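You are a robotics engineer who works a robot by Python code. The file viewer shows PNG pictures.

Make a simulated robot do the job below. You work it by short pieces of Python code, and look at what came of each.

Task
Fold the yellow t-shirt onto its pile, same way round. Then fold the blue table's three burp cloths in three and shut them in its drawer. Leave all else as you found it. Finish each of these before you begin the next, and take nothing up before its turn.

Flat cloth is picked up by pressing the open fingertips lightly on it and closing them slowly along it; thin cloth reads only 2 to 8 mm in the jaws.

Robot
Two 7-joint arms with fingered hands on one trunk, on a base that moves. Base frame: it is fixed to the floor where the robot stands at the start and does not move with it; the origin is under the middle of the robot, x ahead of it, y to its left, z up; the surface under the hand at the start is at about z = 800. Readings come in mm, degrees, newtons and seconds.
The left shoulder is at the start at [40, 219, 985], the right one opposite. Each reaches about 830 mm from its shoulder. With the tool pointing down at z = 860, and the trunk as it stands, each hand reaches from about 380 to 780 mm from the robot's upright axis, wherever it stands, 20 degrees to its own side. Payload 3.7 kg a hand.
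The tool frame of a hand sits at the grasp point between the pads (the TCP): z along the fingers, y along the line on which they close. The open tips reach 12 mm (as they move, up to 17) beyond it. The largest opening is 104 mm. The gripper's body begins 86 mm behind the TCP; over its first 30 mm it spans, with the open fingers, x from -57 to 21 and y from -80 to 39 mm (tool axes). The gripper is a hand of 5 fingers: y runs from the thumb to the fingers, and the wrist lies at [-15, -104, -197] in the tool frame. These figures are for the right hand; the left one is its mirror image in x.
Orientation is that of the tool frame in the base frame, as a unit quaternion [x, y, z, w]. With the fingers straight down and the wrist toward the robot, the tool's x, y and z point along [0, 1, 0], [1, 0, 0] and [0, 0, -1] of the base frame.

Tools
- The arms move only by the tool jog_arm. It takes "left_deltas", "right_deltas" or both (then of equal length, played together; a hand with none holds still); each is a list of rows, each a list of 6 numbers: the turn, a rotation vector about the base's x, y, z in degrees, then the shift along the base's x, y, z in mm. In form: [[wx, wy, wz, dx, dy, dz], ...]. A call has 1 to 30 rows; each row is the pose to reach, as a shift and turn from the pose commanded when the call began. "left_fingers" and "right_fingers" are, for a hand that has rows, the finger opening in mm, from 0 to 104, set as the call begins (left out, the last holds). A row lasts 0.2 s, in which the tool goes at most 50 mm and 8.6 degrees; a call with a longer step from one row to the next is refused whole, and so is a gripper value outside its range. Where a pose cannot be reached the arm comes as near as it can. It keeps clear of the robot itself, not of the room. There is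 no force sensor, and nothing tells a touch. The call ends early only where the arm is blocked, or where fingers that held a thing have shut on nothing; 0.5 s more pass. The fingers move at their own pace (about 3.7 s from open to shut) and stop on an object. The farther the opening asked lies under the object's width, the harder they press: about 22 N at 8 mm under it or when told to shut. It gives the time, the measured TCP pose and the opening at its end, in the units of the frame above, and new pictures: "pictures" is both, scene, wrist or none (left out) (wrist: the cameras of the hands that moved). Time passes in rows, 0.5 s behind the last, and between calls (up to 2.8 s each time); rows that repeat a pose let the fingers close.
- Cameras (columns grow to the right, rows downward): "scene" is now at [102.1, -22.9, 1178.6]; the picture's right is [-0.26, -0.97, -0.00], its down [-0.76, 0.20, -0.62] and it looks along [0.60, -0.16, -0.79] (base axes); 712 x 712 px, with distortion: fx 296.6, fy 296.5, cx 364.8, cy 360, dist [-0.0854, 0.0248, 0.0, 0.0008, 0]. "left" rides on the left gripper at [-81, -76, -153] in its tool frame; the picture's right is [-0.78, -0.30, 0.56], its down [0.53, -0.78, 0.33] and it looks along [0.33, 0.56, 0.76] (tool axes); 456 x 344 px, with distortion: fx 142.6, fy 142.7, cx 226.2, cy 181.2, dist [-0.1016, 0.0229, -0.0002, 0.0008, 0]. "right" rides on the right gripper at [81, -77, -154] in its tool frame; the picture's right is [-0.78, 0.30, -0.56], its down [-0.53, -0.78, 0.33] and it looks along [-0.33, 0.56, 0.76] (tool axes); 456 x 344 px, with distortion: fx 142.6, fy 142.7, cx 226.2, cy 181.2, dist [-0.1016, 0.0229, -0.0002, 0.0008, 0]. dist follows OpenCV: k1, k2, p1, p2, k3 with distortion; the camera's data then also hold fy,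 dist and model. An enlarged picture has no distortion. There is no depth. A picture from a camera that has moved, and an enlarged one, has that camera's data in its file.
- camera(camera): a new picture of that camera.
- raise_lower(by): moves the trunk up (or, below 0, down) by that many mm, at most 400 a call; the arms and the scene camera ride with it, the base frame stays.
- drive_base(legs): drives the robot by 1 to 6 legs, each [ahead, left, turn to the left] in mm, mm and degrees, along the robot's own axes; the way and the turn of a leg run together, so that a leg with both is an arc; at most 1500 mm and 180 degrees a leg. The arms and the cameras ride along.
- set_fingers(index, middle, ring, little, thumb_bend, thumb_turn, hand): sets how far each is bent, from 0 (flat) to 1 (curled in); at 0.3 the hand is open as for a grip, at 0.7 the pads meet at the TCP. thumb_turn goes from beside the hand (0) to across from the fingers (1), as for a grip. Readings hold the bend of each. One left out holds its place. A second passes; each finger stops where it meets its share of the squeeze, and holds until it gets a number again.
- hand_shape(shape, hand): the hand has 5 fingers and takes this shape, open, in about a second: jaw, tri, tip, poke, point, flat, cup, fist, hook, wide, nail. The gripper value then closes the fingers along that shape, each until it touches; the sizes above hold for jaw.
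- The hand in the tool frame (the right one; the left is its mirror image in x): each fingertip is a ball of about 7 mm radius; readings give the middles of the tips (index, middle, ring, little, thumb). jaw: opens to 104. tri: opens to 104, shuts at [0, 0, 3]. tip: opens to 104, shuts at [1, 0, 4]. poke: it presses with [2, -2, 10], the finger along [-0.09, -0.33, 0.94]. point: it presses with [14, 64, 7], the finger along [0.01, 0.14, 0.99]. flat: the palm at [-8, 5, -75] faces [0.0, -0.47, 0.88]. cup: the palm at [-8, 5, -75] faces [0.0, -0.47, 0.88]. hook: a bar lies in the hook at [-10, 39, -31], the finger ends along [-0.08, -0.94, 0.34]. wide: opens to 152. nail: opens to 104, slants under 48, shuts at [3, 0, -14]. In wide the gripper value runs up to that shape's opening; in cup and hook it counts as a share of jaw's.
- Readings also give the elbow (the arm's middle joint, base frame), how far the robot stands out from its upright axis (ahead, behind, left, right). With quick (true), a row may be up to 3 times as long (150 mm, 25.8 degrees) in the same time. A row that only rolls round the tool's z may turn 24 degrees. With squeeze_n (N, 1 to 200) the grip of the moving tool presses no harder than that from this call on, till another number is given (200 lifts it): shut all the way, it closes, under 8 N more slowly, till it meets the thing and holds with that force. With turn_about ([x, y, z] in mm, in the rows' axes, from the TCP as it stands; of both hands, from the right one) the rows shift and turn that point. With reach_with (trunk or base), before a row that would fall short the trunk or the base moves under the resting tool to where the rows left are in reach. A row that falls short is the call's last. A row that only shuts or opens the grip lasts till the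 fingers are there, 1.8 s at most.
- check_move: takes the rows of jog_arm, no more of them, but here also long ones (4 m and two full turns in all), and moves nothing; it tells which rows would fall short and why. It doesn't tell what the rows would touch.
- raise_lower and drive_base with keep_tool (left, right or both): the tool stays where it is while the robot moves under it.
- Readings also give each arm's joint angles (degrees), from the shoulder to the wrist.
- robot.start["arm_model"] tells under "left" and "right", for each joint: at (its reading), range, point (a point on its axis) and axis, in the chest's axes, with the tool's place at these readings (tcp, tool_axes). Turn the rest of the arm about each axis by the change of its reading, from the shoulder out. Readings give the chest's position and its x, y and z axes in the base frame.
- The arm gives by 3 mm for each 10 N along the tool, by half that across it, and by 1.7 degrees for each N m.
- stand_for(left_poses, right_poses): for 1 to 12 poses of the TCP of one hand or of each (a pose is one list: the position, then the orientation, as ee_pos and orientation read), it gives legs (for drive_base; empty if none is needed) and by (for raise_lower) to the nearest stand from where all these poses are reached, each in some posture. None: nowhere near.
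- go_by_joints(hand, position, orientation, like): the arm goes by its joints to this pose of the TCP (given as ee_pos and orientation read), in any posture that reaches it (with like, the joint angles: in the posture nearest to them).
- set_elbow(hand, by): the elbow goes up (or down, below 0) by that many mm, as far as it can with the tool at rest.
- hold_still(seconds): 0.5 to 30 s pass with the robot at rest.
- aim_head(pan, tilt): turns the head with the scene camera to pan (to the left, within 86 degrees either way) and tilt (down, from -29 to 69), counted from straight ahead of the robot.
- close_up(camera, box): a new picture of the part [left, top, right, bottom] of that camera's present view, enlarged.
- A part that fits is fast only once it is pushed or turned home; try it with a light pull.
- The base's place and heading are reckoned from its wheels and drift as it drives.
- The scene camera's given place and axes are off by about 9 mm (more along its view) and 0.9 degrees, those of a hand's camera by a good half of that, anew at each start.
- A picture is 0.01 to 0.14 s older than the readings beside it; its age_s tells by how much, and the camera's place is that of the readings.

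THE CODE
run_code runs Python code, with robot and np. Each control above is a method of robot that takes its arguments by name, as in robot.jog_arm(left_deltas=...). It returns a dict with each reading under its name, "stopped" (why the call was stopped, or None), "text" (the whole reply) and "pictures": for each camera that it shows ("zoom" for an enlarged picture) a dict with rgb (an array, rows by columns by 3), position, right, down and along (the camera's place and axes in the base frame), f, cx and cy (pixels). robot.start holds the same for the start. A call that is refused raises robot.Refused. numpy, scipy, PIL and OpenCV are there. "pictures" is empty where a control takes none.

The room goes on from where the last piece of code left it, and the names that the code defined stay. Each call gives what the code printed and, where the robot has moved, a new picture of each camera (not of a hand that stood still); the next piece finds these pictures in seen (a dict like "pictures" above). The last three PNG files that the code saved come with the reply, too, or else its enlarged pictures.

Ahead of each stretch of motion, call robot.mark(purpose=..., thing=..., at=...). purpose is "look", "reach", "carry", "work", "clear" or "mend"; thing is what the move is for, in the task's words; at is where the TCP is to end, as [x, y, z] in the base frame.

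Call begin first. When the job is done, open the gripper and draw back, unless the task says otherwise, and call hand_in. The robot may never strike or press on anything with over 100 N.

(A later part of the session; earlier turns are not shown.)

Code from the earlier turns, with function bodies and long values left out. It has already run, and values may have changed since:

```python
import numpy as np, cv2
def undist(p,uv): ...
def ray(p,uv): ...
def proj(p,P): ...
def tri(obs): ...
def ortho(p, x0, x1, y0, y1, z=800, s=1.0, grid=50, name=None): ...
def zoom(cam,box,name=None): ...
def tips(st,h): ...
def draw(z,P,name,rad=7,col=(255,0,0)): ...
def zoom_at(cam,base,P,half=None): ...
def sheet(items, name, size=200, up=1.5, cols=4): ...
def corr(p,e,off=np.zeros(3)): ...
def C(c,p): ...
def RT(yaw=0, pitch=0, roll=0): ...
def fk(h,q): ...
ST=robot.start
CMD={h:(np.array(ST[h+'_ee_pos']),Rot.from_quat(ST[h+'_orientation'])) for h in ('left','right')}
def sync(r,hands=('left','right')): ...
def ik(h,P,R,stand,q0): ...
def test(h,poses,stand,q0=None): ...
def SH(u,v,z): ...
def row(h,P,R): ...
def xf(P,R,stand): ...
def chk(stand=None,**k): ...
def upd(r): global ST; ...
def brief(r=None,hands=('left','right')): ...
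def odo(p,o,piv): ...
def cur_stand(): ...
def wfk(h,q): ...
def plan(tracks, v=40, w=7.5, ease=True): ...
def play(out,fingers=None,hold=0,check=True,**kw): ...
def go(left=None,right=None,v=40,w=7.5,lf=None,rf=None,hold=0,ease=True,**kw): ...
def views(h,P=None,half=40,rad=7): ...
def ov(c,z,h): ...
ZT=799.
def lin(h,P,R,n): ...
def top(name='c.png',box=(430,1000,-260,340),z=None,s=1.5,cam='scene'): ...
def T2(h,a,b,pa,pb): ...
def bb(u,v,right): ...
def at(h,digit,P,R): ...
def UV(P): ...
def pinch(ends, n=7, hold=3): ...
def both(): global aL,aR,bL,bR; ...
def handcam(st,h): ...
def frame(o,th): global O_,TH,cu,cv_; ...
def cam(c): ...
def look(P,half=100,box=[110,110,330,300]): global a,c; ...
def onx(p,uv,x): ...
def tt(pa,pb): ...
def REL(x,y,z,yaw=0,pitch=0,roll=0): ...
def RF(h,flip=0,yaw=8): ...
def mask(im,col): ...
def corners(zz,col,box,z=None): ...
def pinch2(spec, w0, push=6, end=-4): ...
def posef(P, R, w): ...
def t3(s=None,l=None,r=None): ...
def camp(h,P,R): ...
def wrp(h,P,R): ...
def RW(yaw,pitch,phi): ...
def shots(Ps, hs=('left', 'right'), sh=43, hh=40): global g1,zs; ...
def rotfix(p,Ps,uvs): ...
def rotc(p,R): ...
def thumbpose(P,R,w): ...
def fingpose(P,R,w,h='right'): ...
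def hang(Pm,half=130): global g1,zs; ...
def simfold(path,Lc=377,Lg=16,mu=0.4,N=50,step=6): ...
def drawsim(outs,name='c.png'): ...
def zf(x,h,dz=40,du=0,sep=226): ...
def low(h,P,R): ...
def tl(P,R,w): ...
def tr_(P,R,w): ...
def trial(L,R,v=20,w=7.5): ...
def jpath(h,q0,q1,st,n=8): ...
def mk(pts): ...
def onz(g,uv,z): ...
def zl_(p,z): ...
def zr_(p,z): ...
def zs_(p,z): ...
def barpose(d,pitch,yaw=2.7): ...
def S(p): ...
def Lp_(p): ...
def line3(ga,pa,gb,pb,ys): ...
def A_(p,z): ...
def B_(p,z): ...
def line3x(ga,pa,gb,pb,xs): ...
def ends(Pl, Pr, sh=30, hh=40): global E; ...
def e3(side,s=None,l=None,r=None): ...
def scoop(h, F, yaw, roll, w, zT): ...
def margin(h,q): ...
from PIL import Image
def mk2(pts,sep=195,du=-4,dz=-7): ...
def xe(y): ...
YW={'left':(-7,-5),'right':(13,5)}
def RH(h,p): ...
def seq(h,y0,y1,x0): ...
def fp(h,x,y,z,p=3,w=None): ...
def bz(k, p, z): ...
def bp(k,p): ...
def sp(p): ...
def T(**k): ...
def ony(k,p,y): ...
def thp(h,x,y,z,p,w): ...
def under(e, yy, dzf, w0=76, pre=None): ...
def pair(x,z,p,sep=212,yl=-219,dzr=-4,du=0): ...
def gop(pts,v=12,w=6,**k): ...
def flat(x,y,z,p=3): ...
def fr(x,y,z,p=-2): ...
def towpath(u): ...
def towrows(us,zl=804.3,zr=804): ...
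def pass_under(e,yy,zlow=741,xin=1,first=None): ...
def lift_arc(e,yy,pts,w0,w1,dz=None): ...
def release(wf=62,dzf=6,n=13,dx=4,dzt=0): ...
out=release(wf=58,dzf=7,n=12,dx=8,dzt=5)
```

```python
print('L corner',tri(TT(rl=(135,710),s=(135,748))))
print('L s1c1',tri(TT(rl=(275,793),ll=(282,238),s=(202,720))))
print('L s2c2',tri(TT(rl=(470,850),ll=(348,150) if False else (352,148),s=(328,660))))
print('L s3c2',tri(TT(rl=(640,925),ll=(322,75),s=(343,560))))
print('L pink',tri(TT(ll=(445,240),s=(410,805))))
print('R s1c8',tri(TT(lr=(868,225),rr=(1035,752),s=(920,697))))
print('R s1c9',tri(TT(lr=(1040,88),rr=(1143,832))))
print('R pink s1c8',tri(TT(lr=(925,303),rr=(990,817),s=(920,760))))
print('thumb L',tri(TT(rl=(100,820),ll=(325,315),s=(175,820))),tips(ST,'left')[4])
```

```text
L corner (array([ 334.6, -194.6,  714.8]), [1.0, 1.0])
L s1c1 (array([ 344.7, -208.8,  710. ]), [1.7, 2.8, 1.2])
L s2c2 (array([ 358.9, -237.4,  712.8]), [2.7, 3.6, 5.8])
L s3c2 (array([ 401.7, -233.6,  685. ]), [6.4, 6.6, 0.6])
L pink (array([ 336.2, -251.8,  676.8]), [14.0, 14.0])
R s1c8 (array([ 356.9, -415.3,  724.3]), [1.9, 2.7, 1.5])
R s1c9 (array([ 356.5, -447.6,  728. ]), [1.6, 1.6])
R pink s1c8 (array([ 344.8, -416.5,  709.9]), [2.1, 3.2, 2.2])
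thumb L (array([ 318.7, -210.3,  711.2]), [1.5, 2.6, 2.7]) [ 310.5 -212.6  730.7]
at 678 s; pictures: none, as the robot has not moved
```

```python
print({k:v for k,v in ST.items() if 'out' in k or 'chest' in k or 'robot' in k})
print([k for k in robot.start.keys()])
import os,glob; print(sorted(glob.glob('*.png')))
B0=np.array([64.8,-411.6,0])
Rs=RT(75,70,0)
for X in (260,200,160,130,100,70):
    P=B0+[X,0,725]
    t=robot.check_move(right_deltas=[row('right',B0+[X+60,-250,900],Rs),row('right',B0+[X,-200,725],Rs),row('right',P,Rs)])['text'].split('\n')[0]
    print(X,t[:260])
```

```text
{"left joints allow a turn about the tool's z of": [70.0, -100.0], "right joints allow a turn about the tool's z of": [80.0, -100.0], 'robot x, y, heading': [64.8, -411.6, 2.9], 'stands out': [350.0, 360.0, 570.0, 440.0], 'chest position': [66.2, -413.1, 1133.2], 'chest axes': [[0.9985, 0.0551, 0.0002], [-0.0551, 0.9985, -0.0008], [-0.0002, 0.0008, 1.0]]}
['stopped', 'text', 'time_s', 'left_ee_pos', 'left_orientation', 'left_grip_width', 'left_shape', 'left_bend', 'left_fingertips', 'left_joint angles', 'left_elbow', 'right_ee_pos', 'right_orientation', 'right_grip_width', 'right_shape', 'right_bend', 'right_fingertips', 'right_joint angles', 'right_elbow', 'trunk travel left (down, up)', 'robot x, y, heading', 'stands out', 'chest position', 'chest axes', 'head pan, tilt', 'pictures', 'arm_model']
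['a.png', 'b.png', 'c.png', 'left.png', 'right.png', 'z0.png', 'z1.png', 'z2.png']
260 every row is in reach
200 every row is in reach
160 every row is in reach
130 every row is in reach
100 every row is in reach
70 every row is in reach
at 678 s; pictures: scene
```

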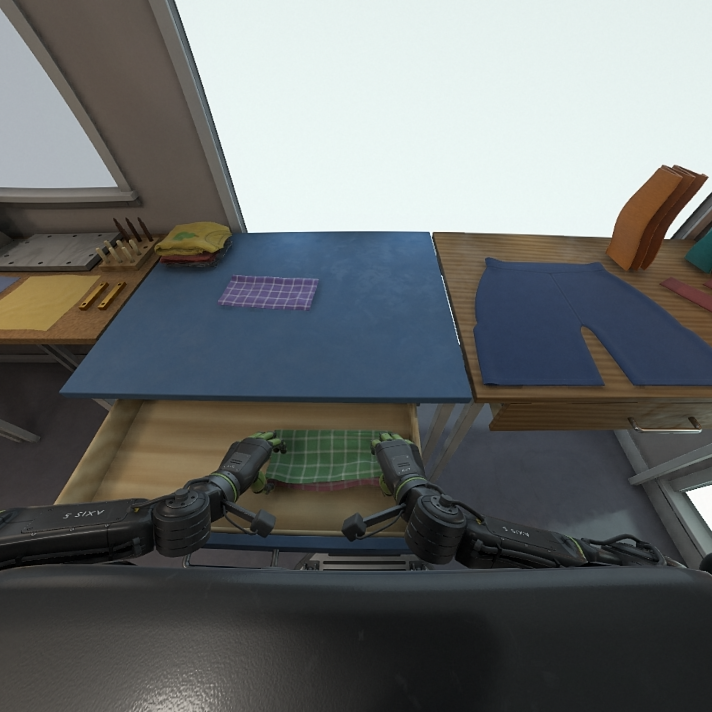

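```python
for X in (40,0,-40,-80,-130):
    P=B0+[X,20,725]
    t=robot.check_move(right_deltas=[row('right',B0+[X+160,-250,900],Rs),row('right',B0+[X+100,-200,725],Rs),row('right',B0+[X+100,20,725],Rs),row('right',P,Rs)])['text'].split('\n')[0]
    print(X,t[:200])
# reach for the purple one from the planned stand
STAND=(46.,-35.,2.9)
print(cur_stand())
hang([810,-100,810],52)
```

```text
40 every row is in reach
0 every row is in reach
-40 every row is in reach
-80 right hand would fall short: row 2, 3, 4 (row 2: joint 5 at its end (1 is at the shoulder); short by 162.0 mm and 0.0 degrees; no clear posture reaches the last pose from here; it does with the base -
-130 right hand would fall short: row 1, 2, 3, 4 (row 1: joint 5 at its end (1 is at the shoulder); short by 15.0 mm and 3.0 degrees; the last pose is in reach with the trunk moved by -300.0 mm; with reach
(66.2, -413.1, np.float64(3.158536600022209), 149.0)
at 678 s; pictures: scene, a.png
```

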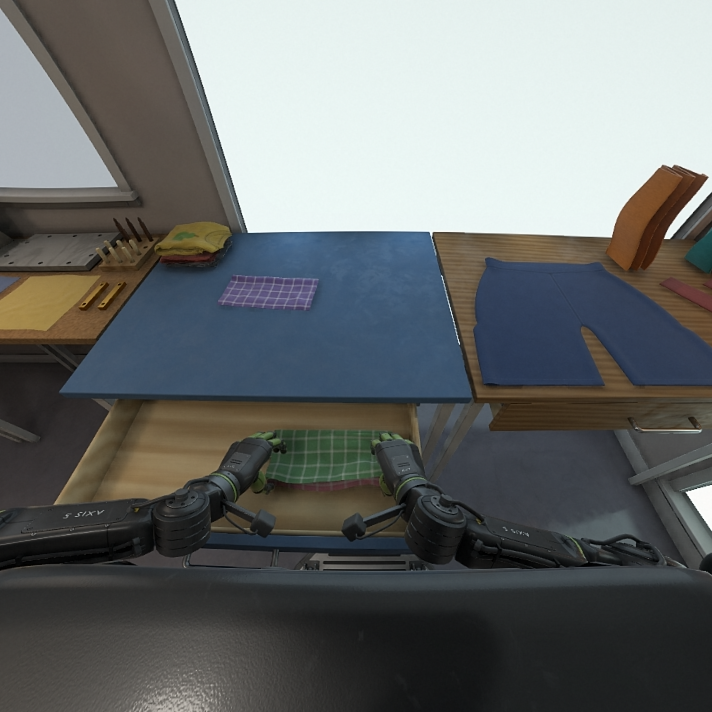

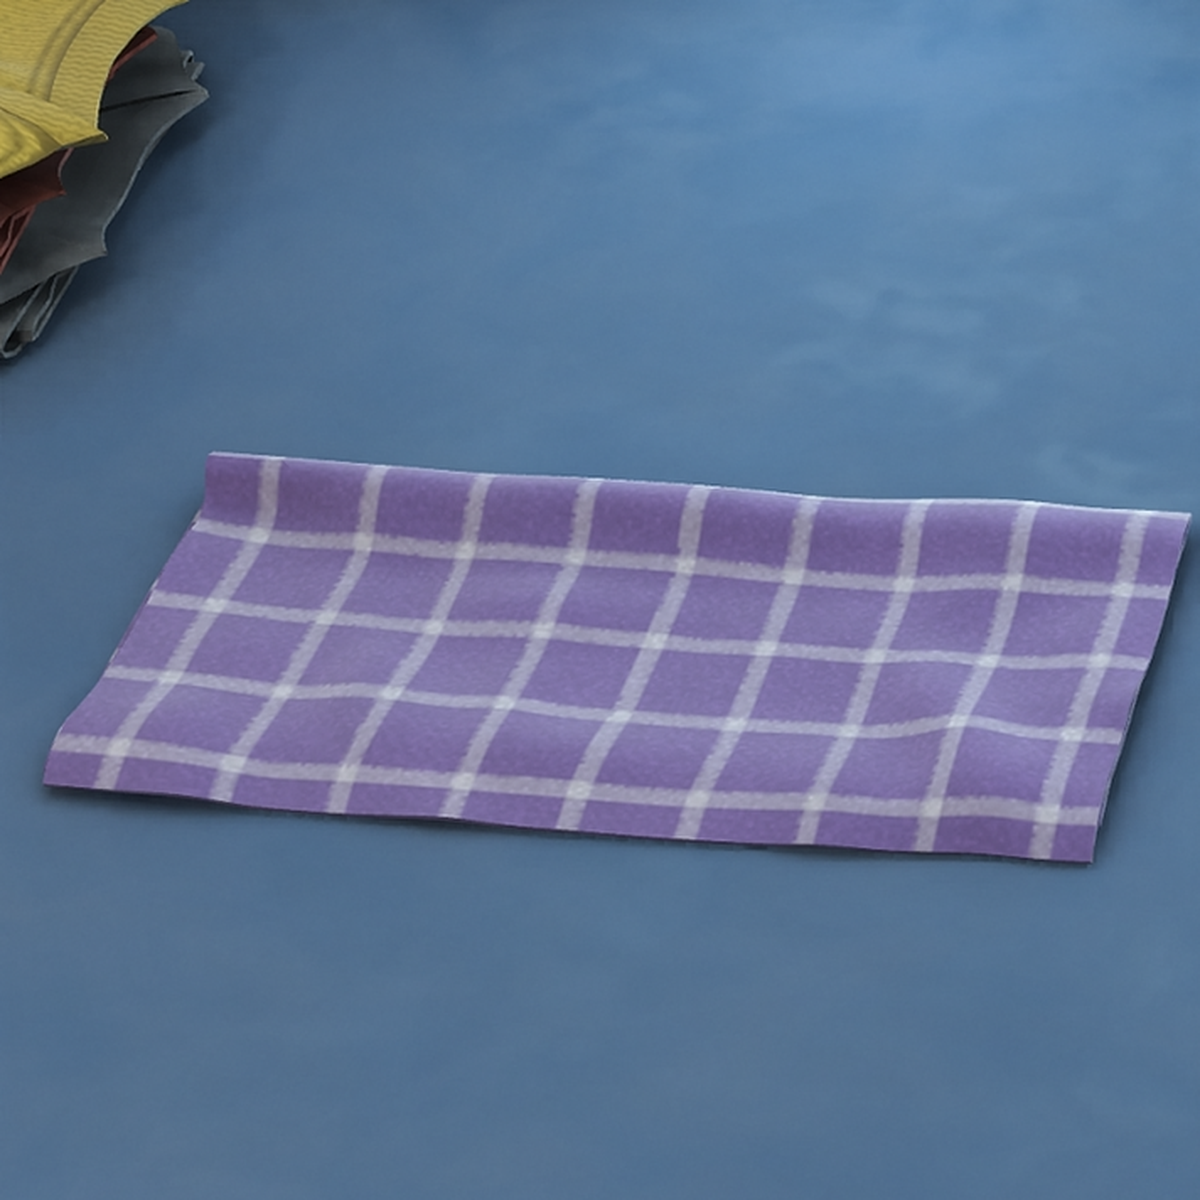

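```python
LP=[(np.array([358,-217,752.]),RH('left',17)),(np.array([398,-220,780.]),RH('left',25)),(np.array([434,-228,820.]),RH('left',28)),(np.array([505,-255,860.]),RH('left',24)),(np.array([690,-322,868.]),RH('left',0))]
RP=[(np.array([366,-438,748.]),RH('right',14)),(np.array([405,-440,776.]),RH('right',19)),(np.array([440,-447,818.]),RH('right',19)),(np.array([512,-468,860.]),RH('right',14)),(np.array([690,-536,868.]),RH('right',0))]
t=trial(LP,RP,v=20);print(t)
if 'every' in t[1]:
    robot.mark(purpose='reach',thing='purple burp cloth',at=[730,0,815])
    go(left=LP,right=RP,v=42,lf=60,rf=60)
    print(tips(ST,'left').round(0))
    hang([390,-320,710],80); os.replace('a.png','c.png')
    r=upd(robot.drive_base(legs=[[0,330,0]])); sync(r)
    brief()
    ends([765,0,810],[755,-200,810],sh=32,hh=45)
```

```text
(22, 'every row is in reach')
[[ 727. -334.  864.]
 [ 729. -317.  863.]
 [ 733. -299.  864.]
 [ 736. -284.  875.]
 [ 655. -319.  864.]]
t 684.5 base [45.8, -83.5, 3.0] chest [52.3, -86.3, 1132.3]
left [674.1   1.5 866.9] d [0. 0. 0.] w 60.9 q [ 72.  22. -74.  76.  50. -64.  46.] elb [ 361.  251. 1047.]
right [ 673.  -212.4  867.4] d [0. 0. 0.] w 60.1 q [ 55.  29. -45.  84.  43. -73.  28.] elb [ 348. -433.  982.]
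at 684 s; pictures: scene, right, left, c.png, a.png, b.png
```

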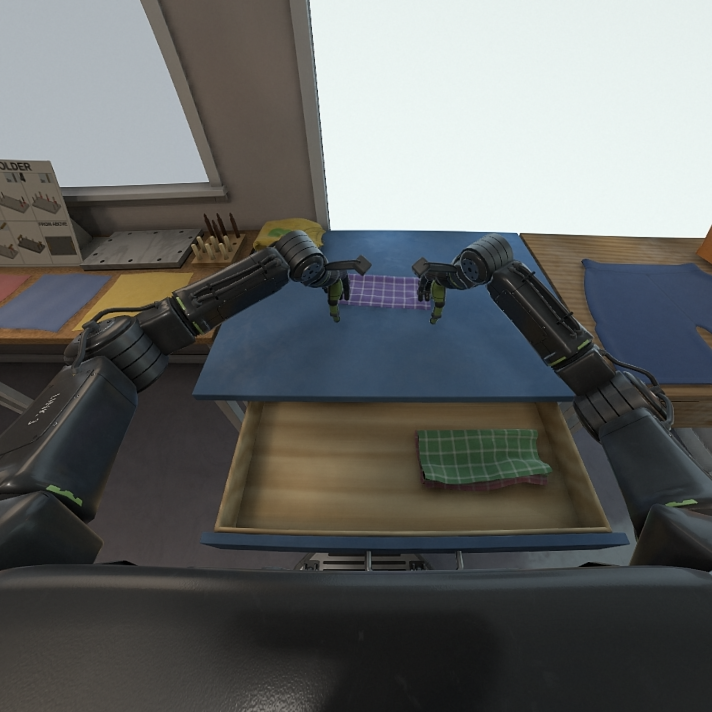

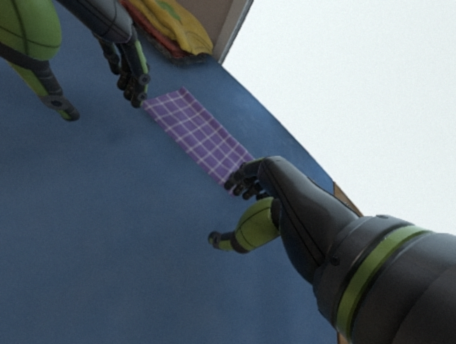

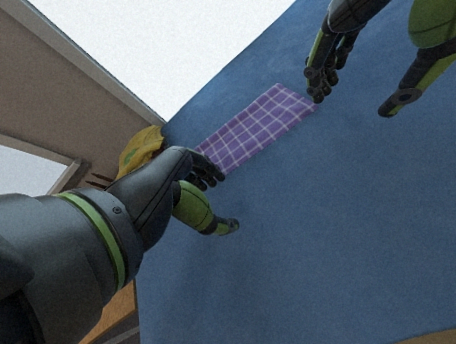

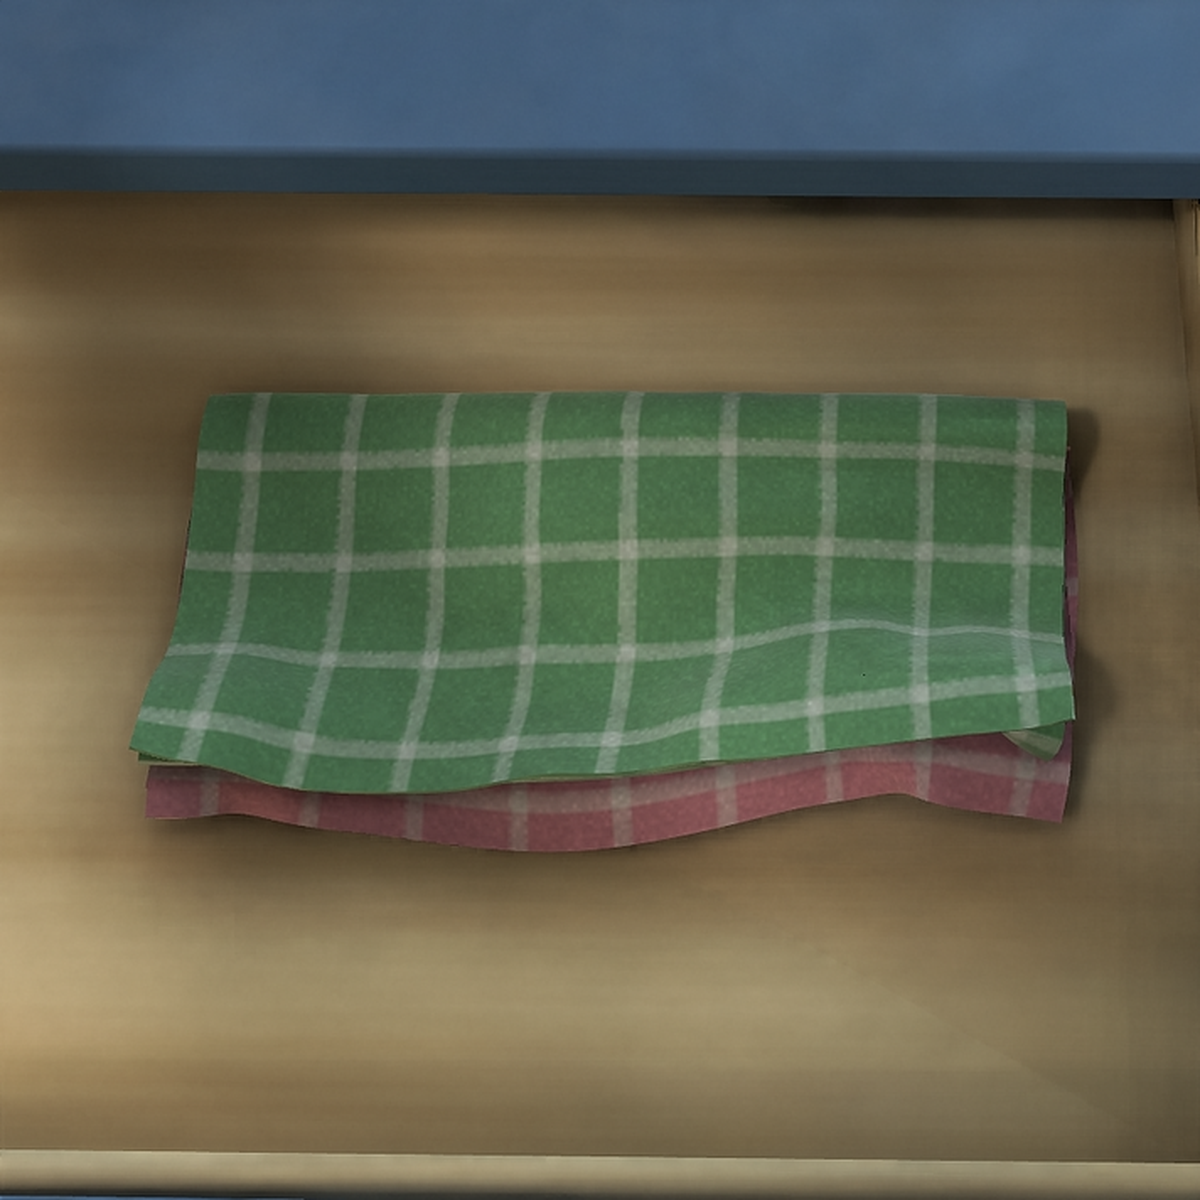

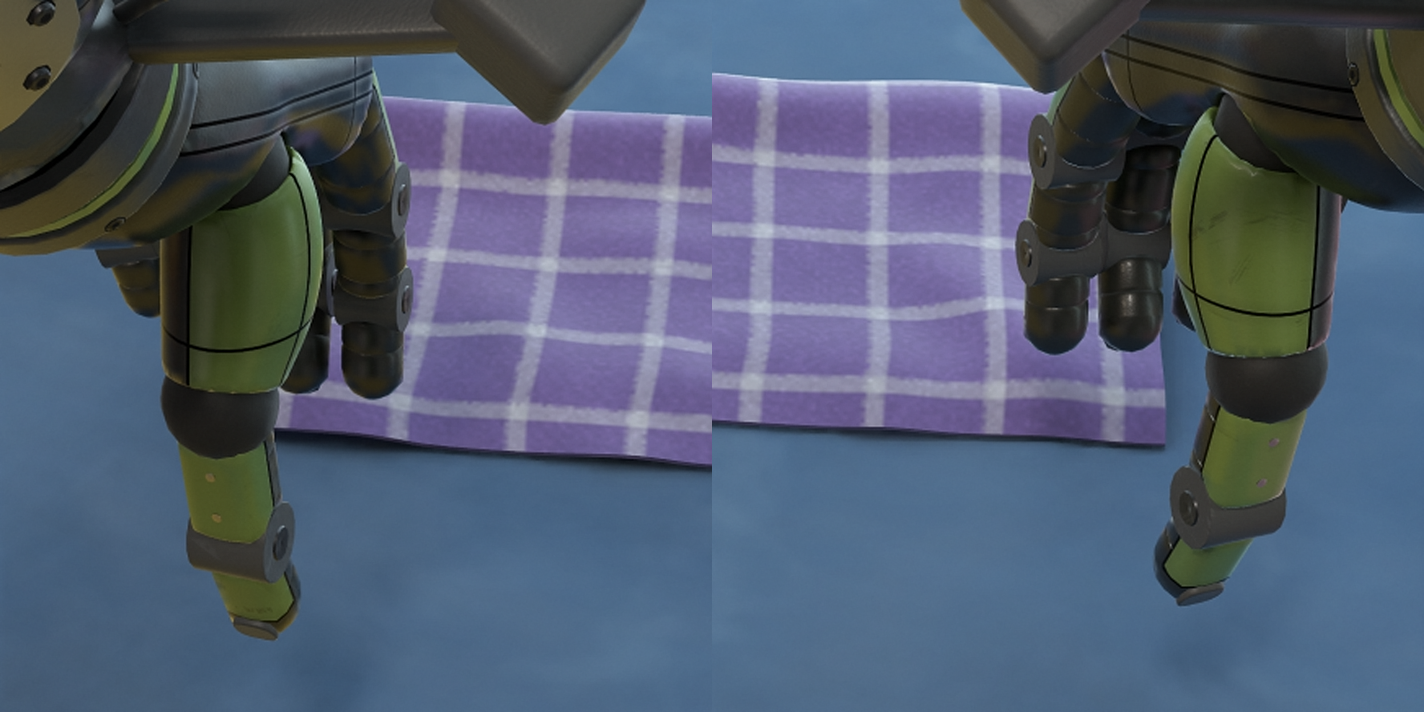

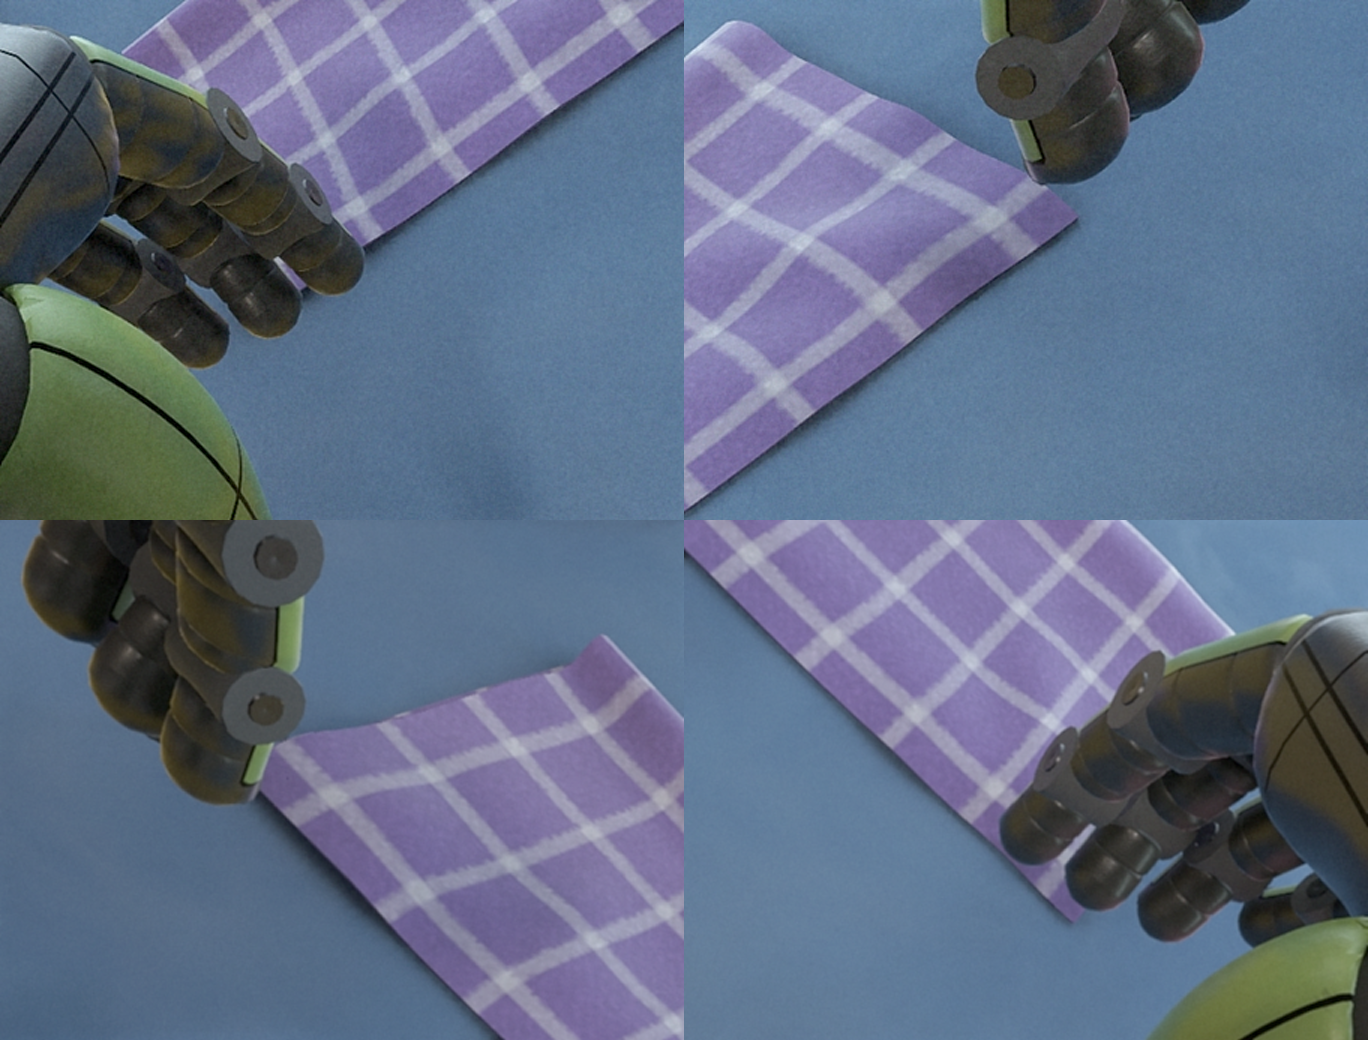

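```python
def zE(side,p,z): return onz(E['s'+side],np.array([p[0]-(712 if side=='r' else 0),p[1]],float),z).round(1)
print('L hem c2',zE('l',(398,438),804),'c1',zE('l',(283,428),806),'R corner',zE('r',(1165,443),806),'c8',zE('r',(995,432),805))
print('L idx',zE('l',(372,368),tips(ST,'left')[0][2]),tips(ST,'left')[0].round(1),'R idx',zE('r',(1056,322),tips(ST,'right')[0][2]),tips(ST,'right')[0].round(1))
b=cam('scene'); g1=C('scene',zoom('scene',[180,340,640,570])); im=Image.fromarray(g1['rgb']); print(im.size); im.resize((im.size[0]*2,im.size[1]*2),Image.LANCZOS).save('a.png')
```

```text
L hem c2 [751.6 -12.2 804. ] c1 [751.7  15.8 806. ] R corner [ 737.7 -227.2  806. ] c8 [ 740.9 -187.1  805. ]
L idx [706.1 -12.7 863.6] [709.5 -10.1 863.6] R idx [ 710.7 -190.9  864.2] [ 708.2 -198.2  864.2]
(712, 712)
at 684 s; pictures: a.png
```

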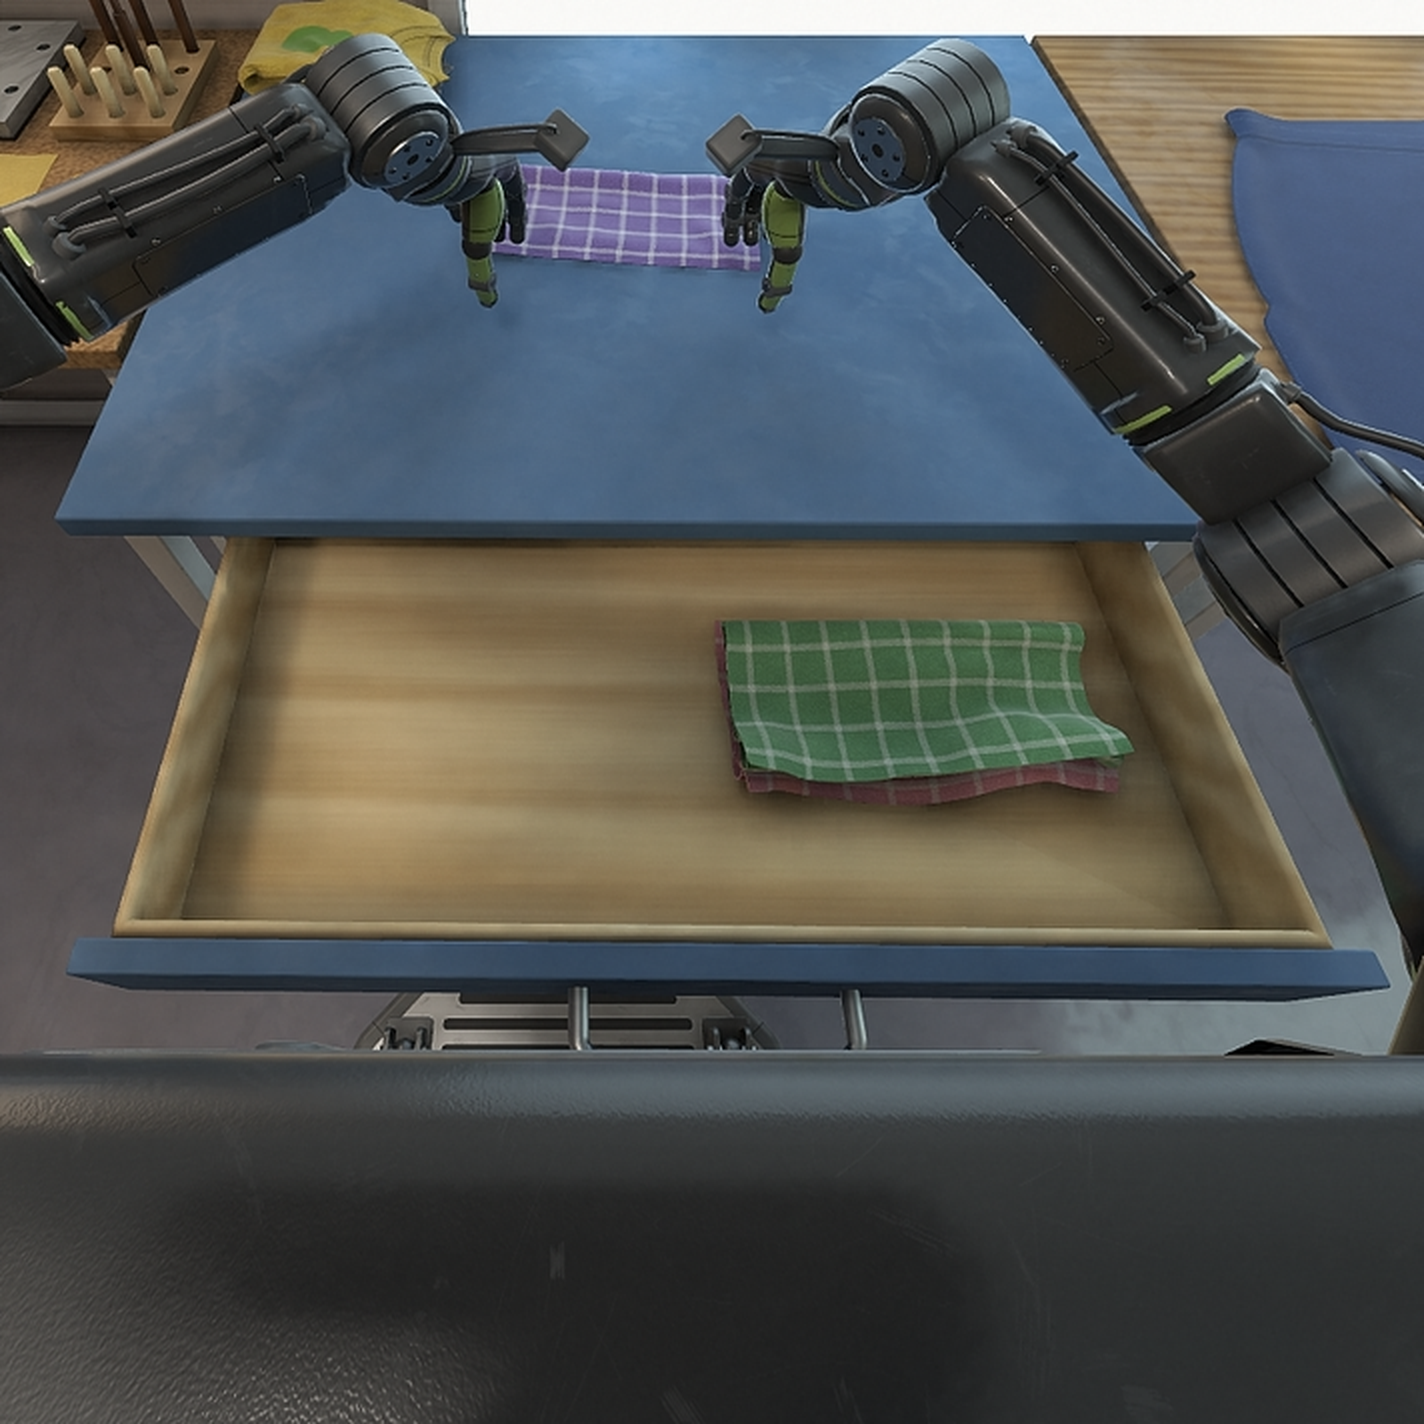

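```python
f2=lambda p,z: onz(g1,(np.array(p)+.5)/2-.5,z).round(1)
for p,z in [((300,520),ZT),((700,522),ZT),((1000,523),ZT),((235,690),693),((195,860),693),((716,622),696),((734,775),700),((180,918),761),((700,923),761),((700,941),775),((700,977),775),((578,1046),725),((856,1046),725)]: print(p,f2(p,z))
W=80
s0={'left':np.array([792.,1]),'right':np.array([783.,-202])}
sepp=np.linalg.norm(s0['left']-s0['right'])
YLp,YRp=90,-113
e={'left':xe(YLp)+0.7,'right':xe(YRp)-0.2}; print(e,sepp)
SL=[fp('left',*s0['left'],830,0),fp('left',*s0['left'],808,-3),fp('left',e['left']+5,YLp,808,-3),fp('left',e['left']+12,YLp,832,30,100),thp('left',e['left']-42,YLp,745,48,100),thp('left',e['left'],YLp,741,49,100),thp('left',e['left']-12,YLp,812,52,32)]
SR=[fp('right',*s0['right'],830,0),fp('right',*s0['right'],805,-3),fp('right',e['right']+5,YRp,805,-3),fp('right',e['right']+12,YRp,832,30,100),thp('right',e['right']-42,YRp-6,745,48,100),thp('right',e['right'],YRp-6,741,49,100),thp('right',e['right']-12,YRp-6,808,52,32)]
for x,z,p in [(e['left']-54,778,29),(e['left']-114,719,18),(e['left']-140,721,10)]:
    a_,b_=pair(x,z,p,yl=YLp); SL.append(a_); SR.append(b_)
print(trial(SL,SR))
```

```text
(300, 520) [463.8 127.3 799. ]
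(700, 522) [ 475.7 -161.4  799. ]
(1000, 523) [ 485. -377.  799.]
(235, 690) [375.8 182.2 693. ]
(195, 860) [259.4 175.3 693. ]
(716, 622) [ 447.2 -184.8  696. ]
(734, 775) [ 329.8 -190.2  700. ]
(180, 918) [217.1 146.6 761. ]
(700, 923) [ 229.  -154.6  761. ]
(700, 941) [ 218.3 -152.4  775. ]
(700, 977) [ 201.4 -151.6  775. ]
(578, 1046) [169.7 -86.7 725. ]
(856, 1046) [ 177.3 -245.   725. ]
{'left': 465.46999999999997, 'right': 474.111} 203.19940944796076
(44, 'every row is in reach')
at 684 s; pictures: scene
```

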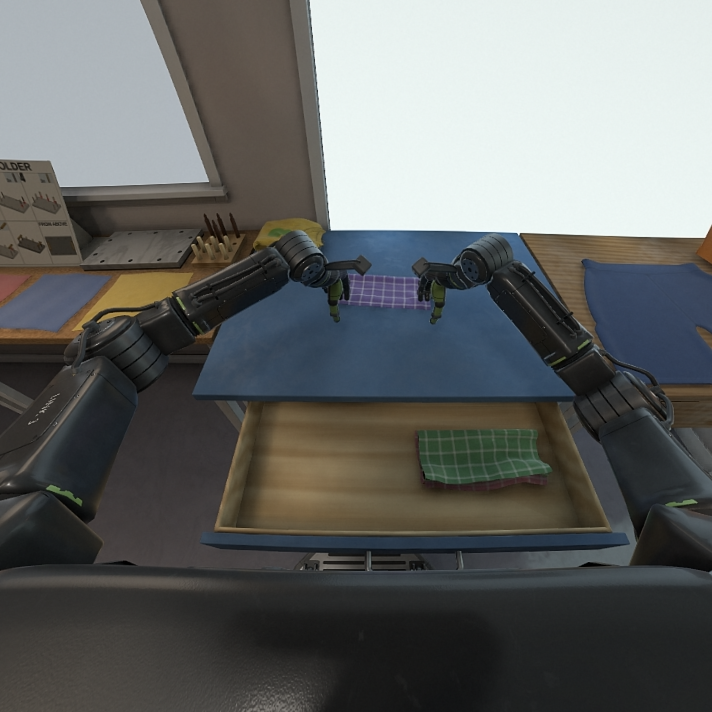

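```python
s0={'left':np.array([797.,1]),'right':np.array([780.,-203])}
def fq(h,x,y,z,dyaw=0,p=-3,w=80): return fingpose((x,y,z),RT(YW[h][0]+dyaw,p,YW[h][1]),w,h)
zz={'left':808,'right':804.8}
out=plan({h:[fq(h,s0[h][0]-12,s0[h][1],848,-5,-1),fq(h,*s0[h],832,-7),fq(h,*s0[h],822,-7)] for h in s0},16,6,True)
for h in s0: out[h]+=[fq(h,*s0[h],z,-7) for z in (815,zz[h]+2.5,zz[h])]
robot.mark(purpose='reach',thing='purple burp cloth',at=[float(v) for v in out['left'][-1][0]])
play(out,{'left':80,'right':80})
brief(); print(tips(ST,'left').round(1)); print(tips(ST,'right').round(1))
ends([775,5,808],[760,-205,808],sh=32,hh=45)
```

```text
t 687.0 base [45.7, -83.5, 3.0] chest [52.4, -86.9, 1132.3]
left [752.7   9.8 815.4] d [ 1.5 -0.7  0.8] w 82.5 q [ 74.   3. -68.  27.  65. -50.   7.] elb [ 385.  146. 1052.]
right [ 733.7 -206.8  812.2] d [ 0.4 -0.7  0.8] w 80.0 q [ 60.  17. -47.  57.  38. -64.  25.] elb [ 375. -371.  989.]
[[797.1  -7.3 810. ]
 [800.2   9.5 808.5]
 [806.   25.1 810.6]
 [808.8  40.5 823.9]
 [705.   21.6 814.9]]
[[ 779.1 -195.5  806.4]
 [ 781.1 -212.3  804.4]
 [ 782.3 -228.9  807.5]
 [ 786.3 -244.4  819.7]
 [ 685.7 -211.4  811.7]]
at 687 s; pictures: scene, right, left, a.png, b.png
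```

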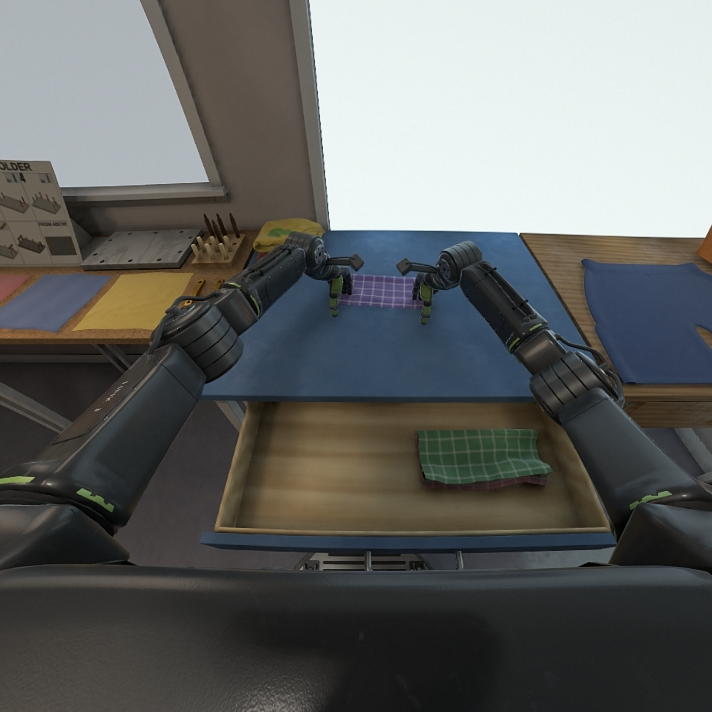

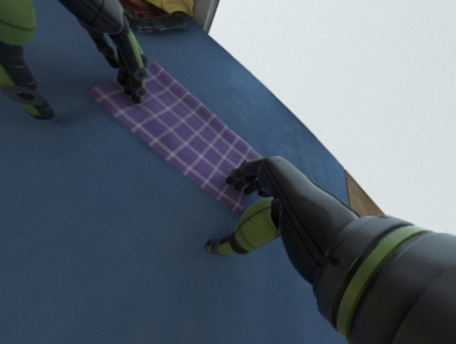

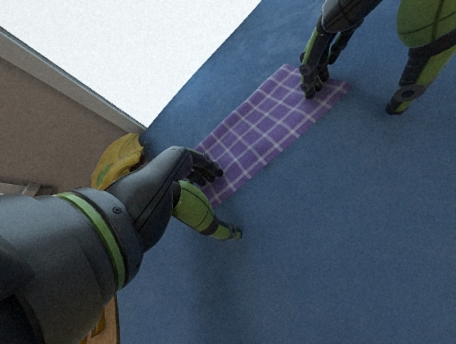

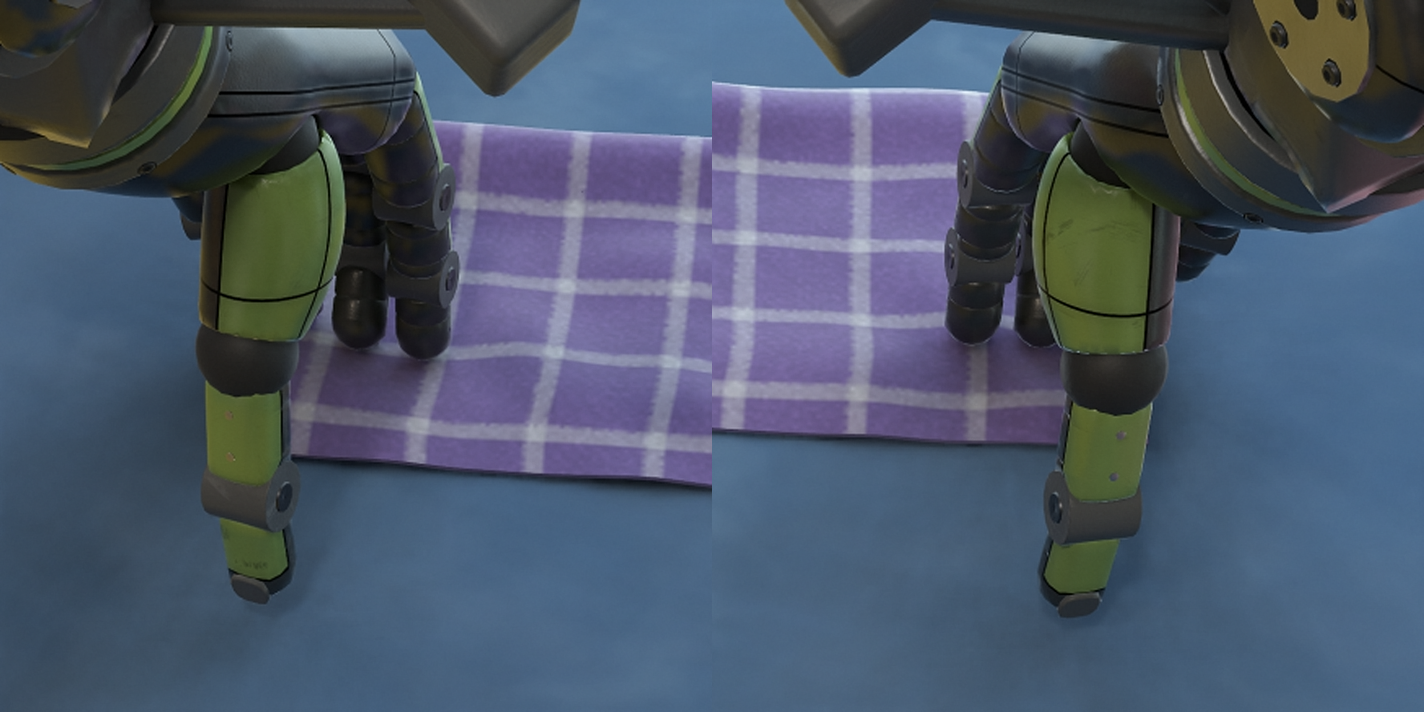

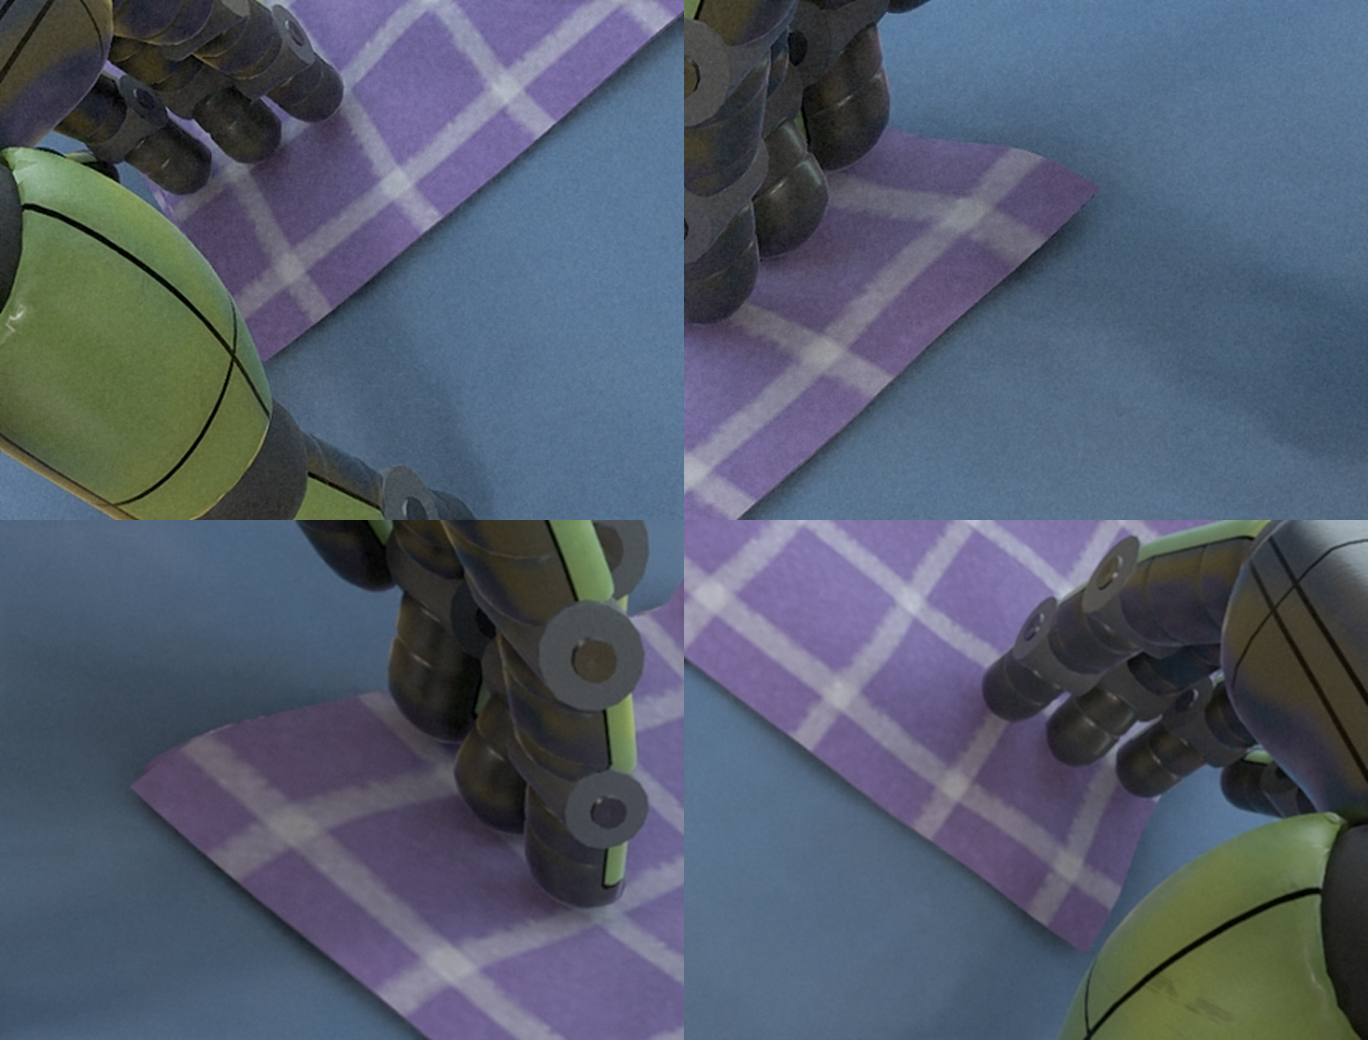

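```python
sepp=np.linalg.norm(s0['left']-s0['right'])
xl=e['left']+10; xr=e['right']+4
s3={'left':np.array([xl,90.]),'right':np.array([xr,90-np.sqrt(sepp**2-(xr-xl)**2)])}; print(s3)
zz={'left':807.6,'right':804.6}
def towp(us): return {h:[fq(h,*(s0[h]+(s3[h]-s0[h])*u),zz[h],-7+6*u) for u in us] for h in s0}
robot.mark(purpose='carry',thing='purple burp cloth',at=[float(v) for v in towp([1])['left'][0][0]])
play(towp([.01,.04,.085,.13,.155]))
brief()
ends([725,19,808],[713,-191,808],sh=32,hh=45)
hang([760,-85,808],62)
```

```text
{'left': array([475.5,  90. ]), 'right': array([ 478.1, -114.7])}
t 688.5 base [45.8, -83.5, 3.0] chest [51.7, -86.9, 1132.5]
left [702.   22.5 816. ] d [ 0.8 -1.1  1.8] w 83.2 q [ 70.  18. -73.  59.  58. -55.  27.] elb [ 364.  229. 1033.]
right [ 686.3 -193.7  812.4] d [-0.3 -0.6  1.2] w 80.4 q [ 53.  22. -47.  74.  36. -70.  33.] elb [ 353. -398.  965.]
at 689 s; pictures: scene, right, left, b.png, a.png
```

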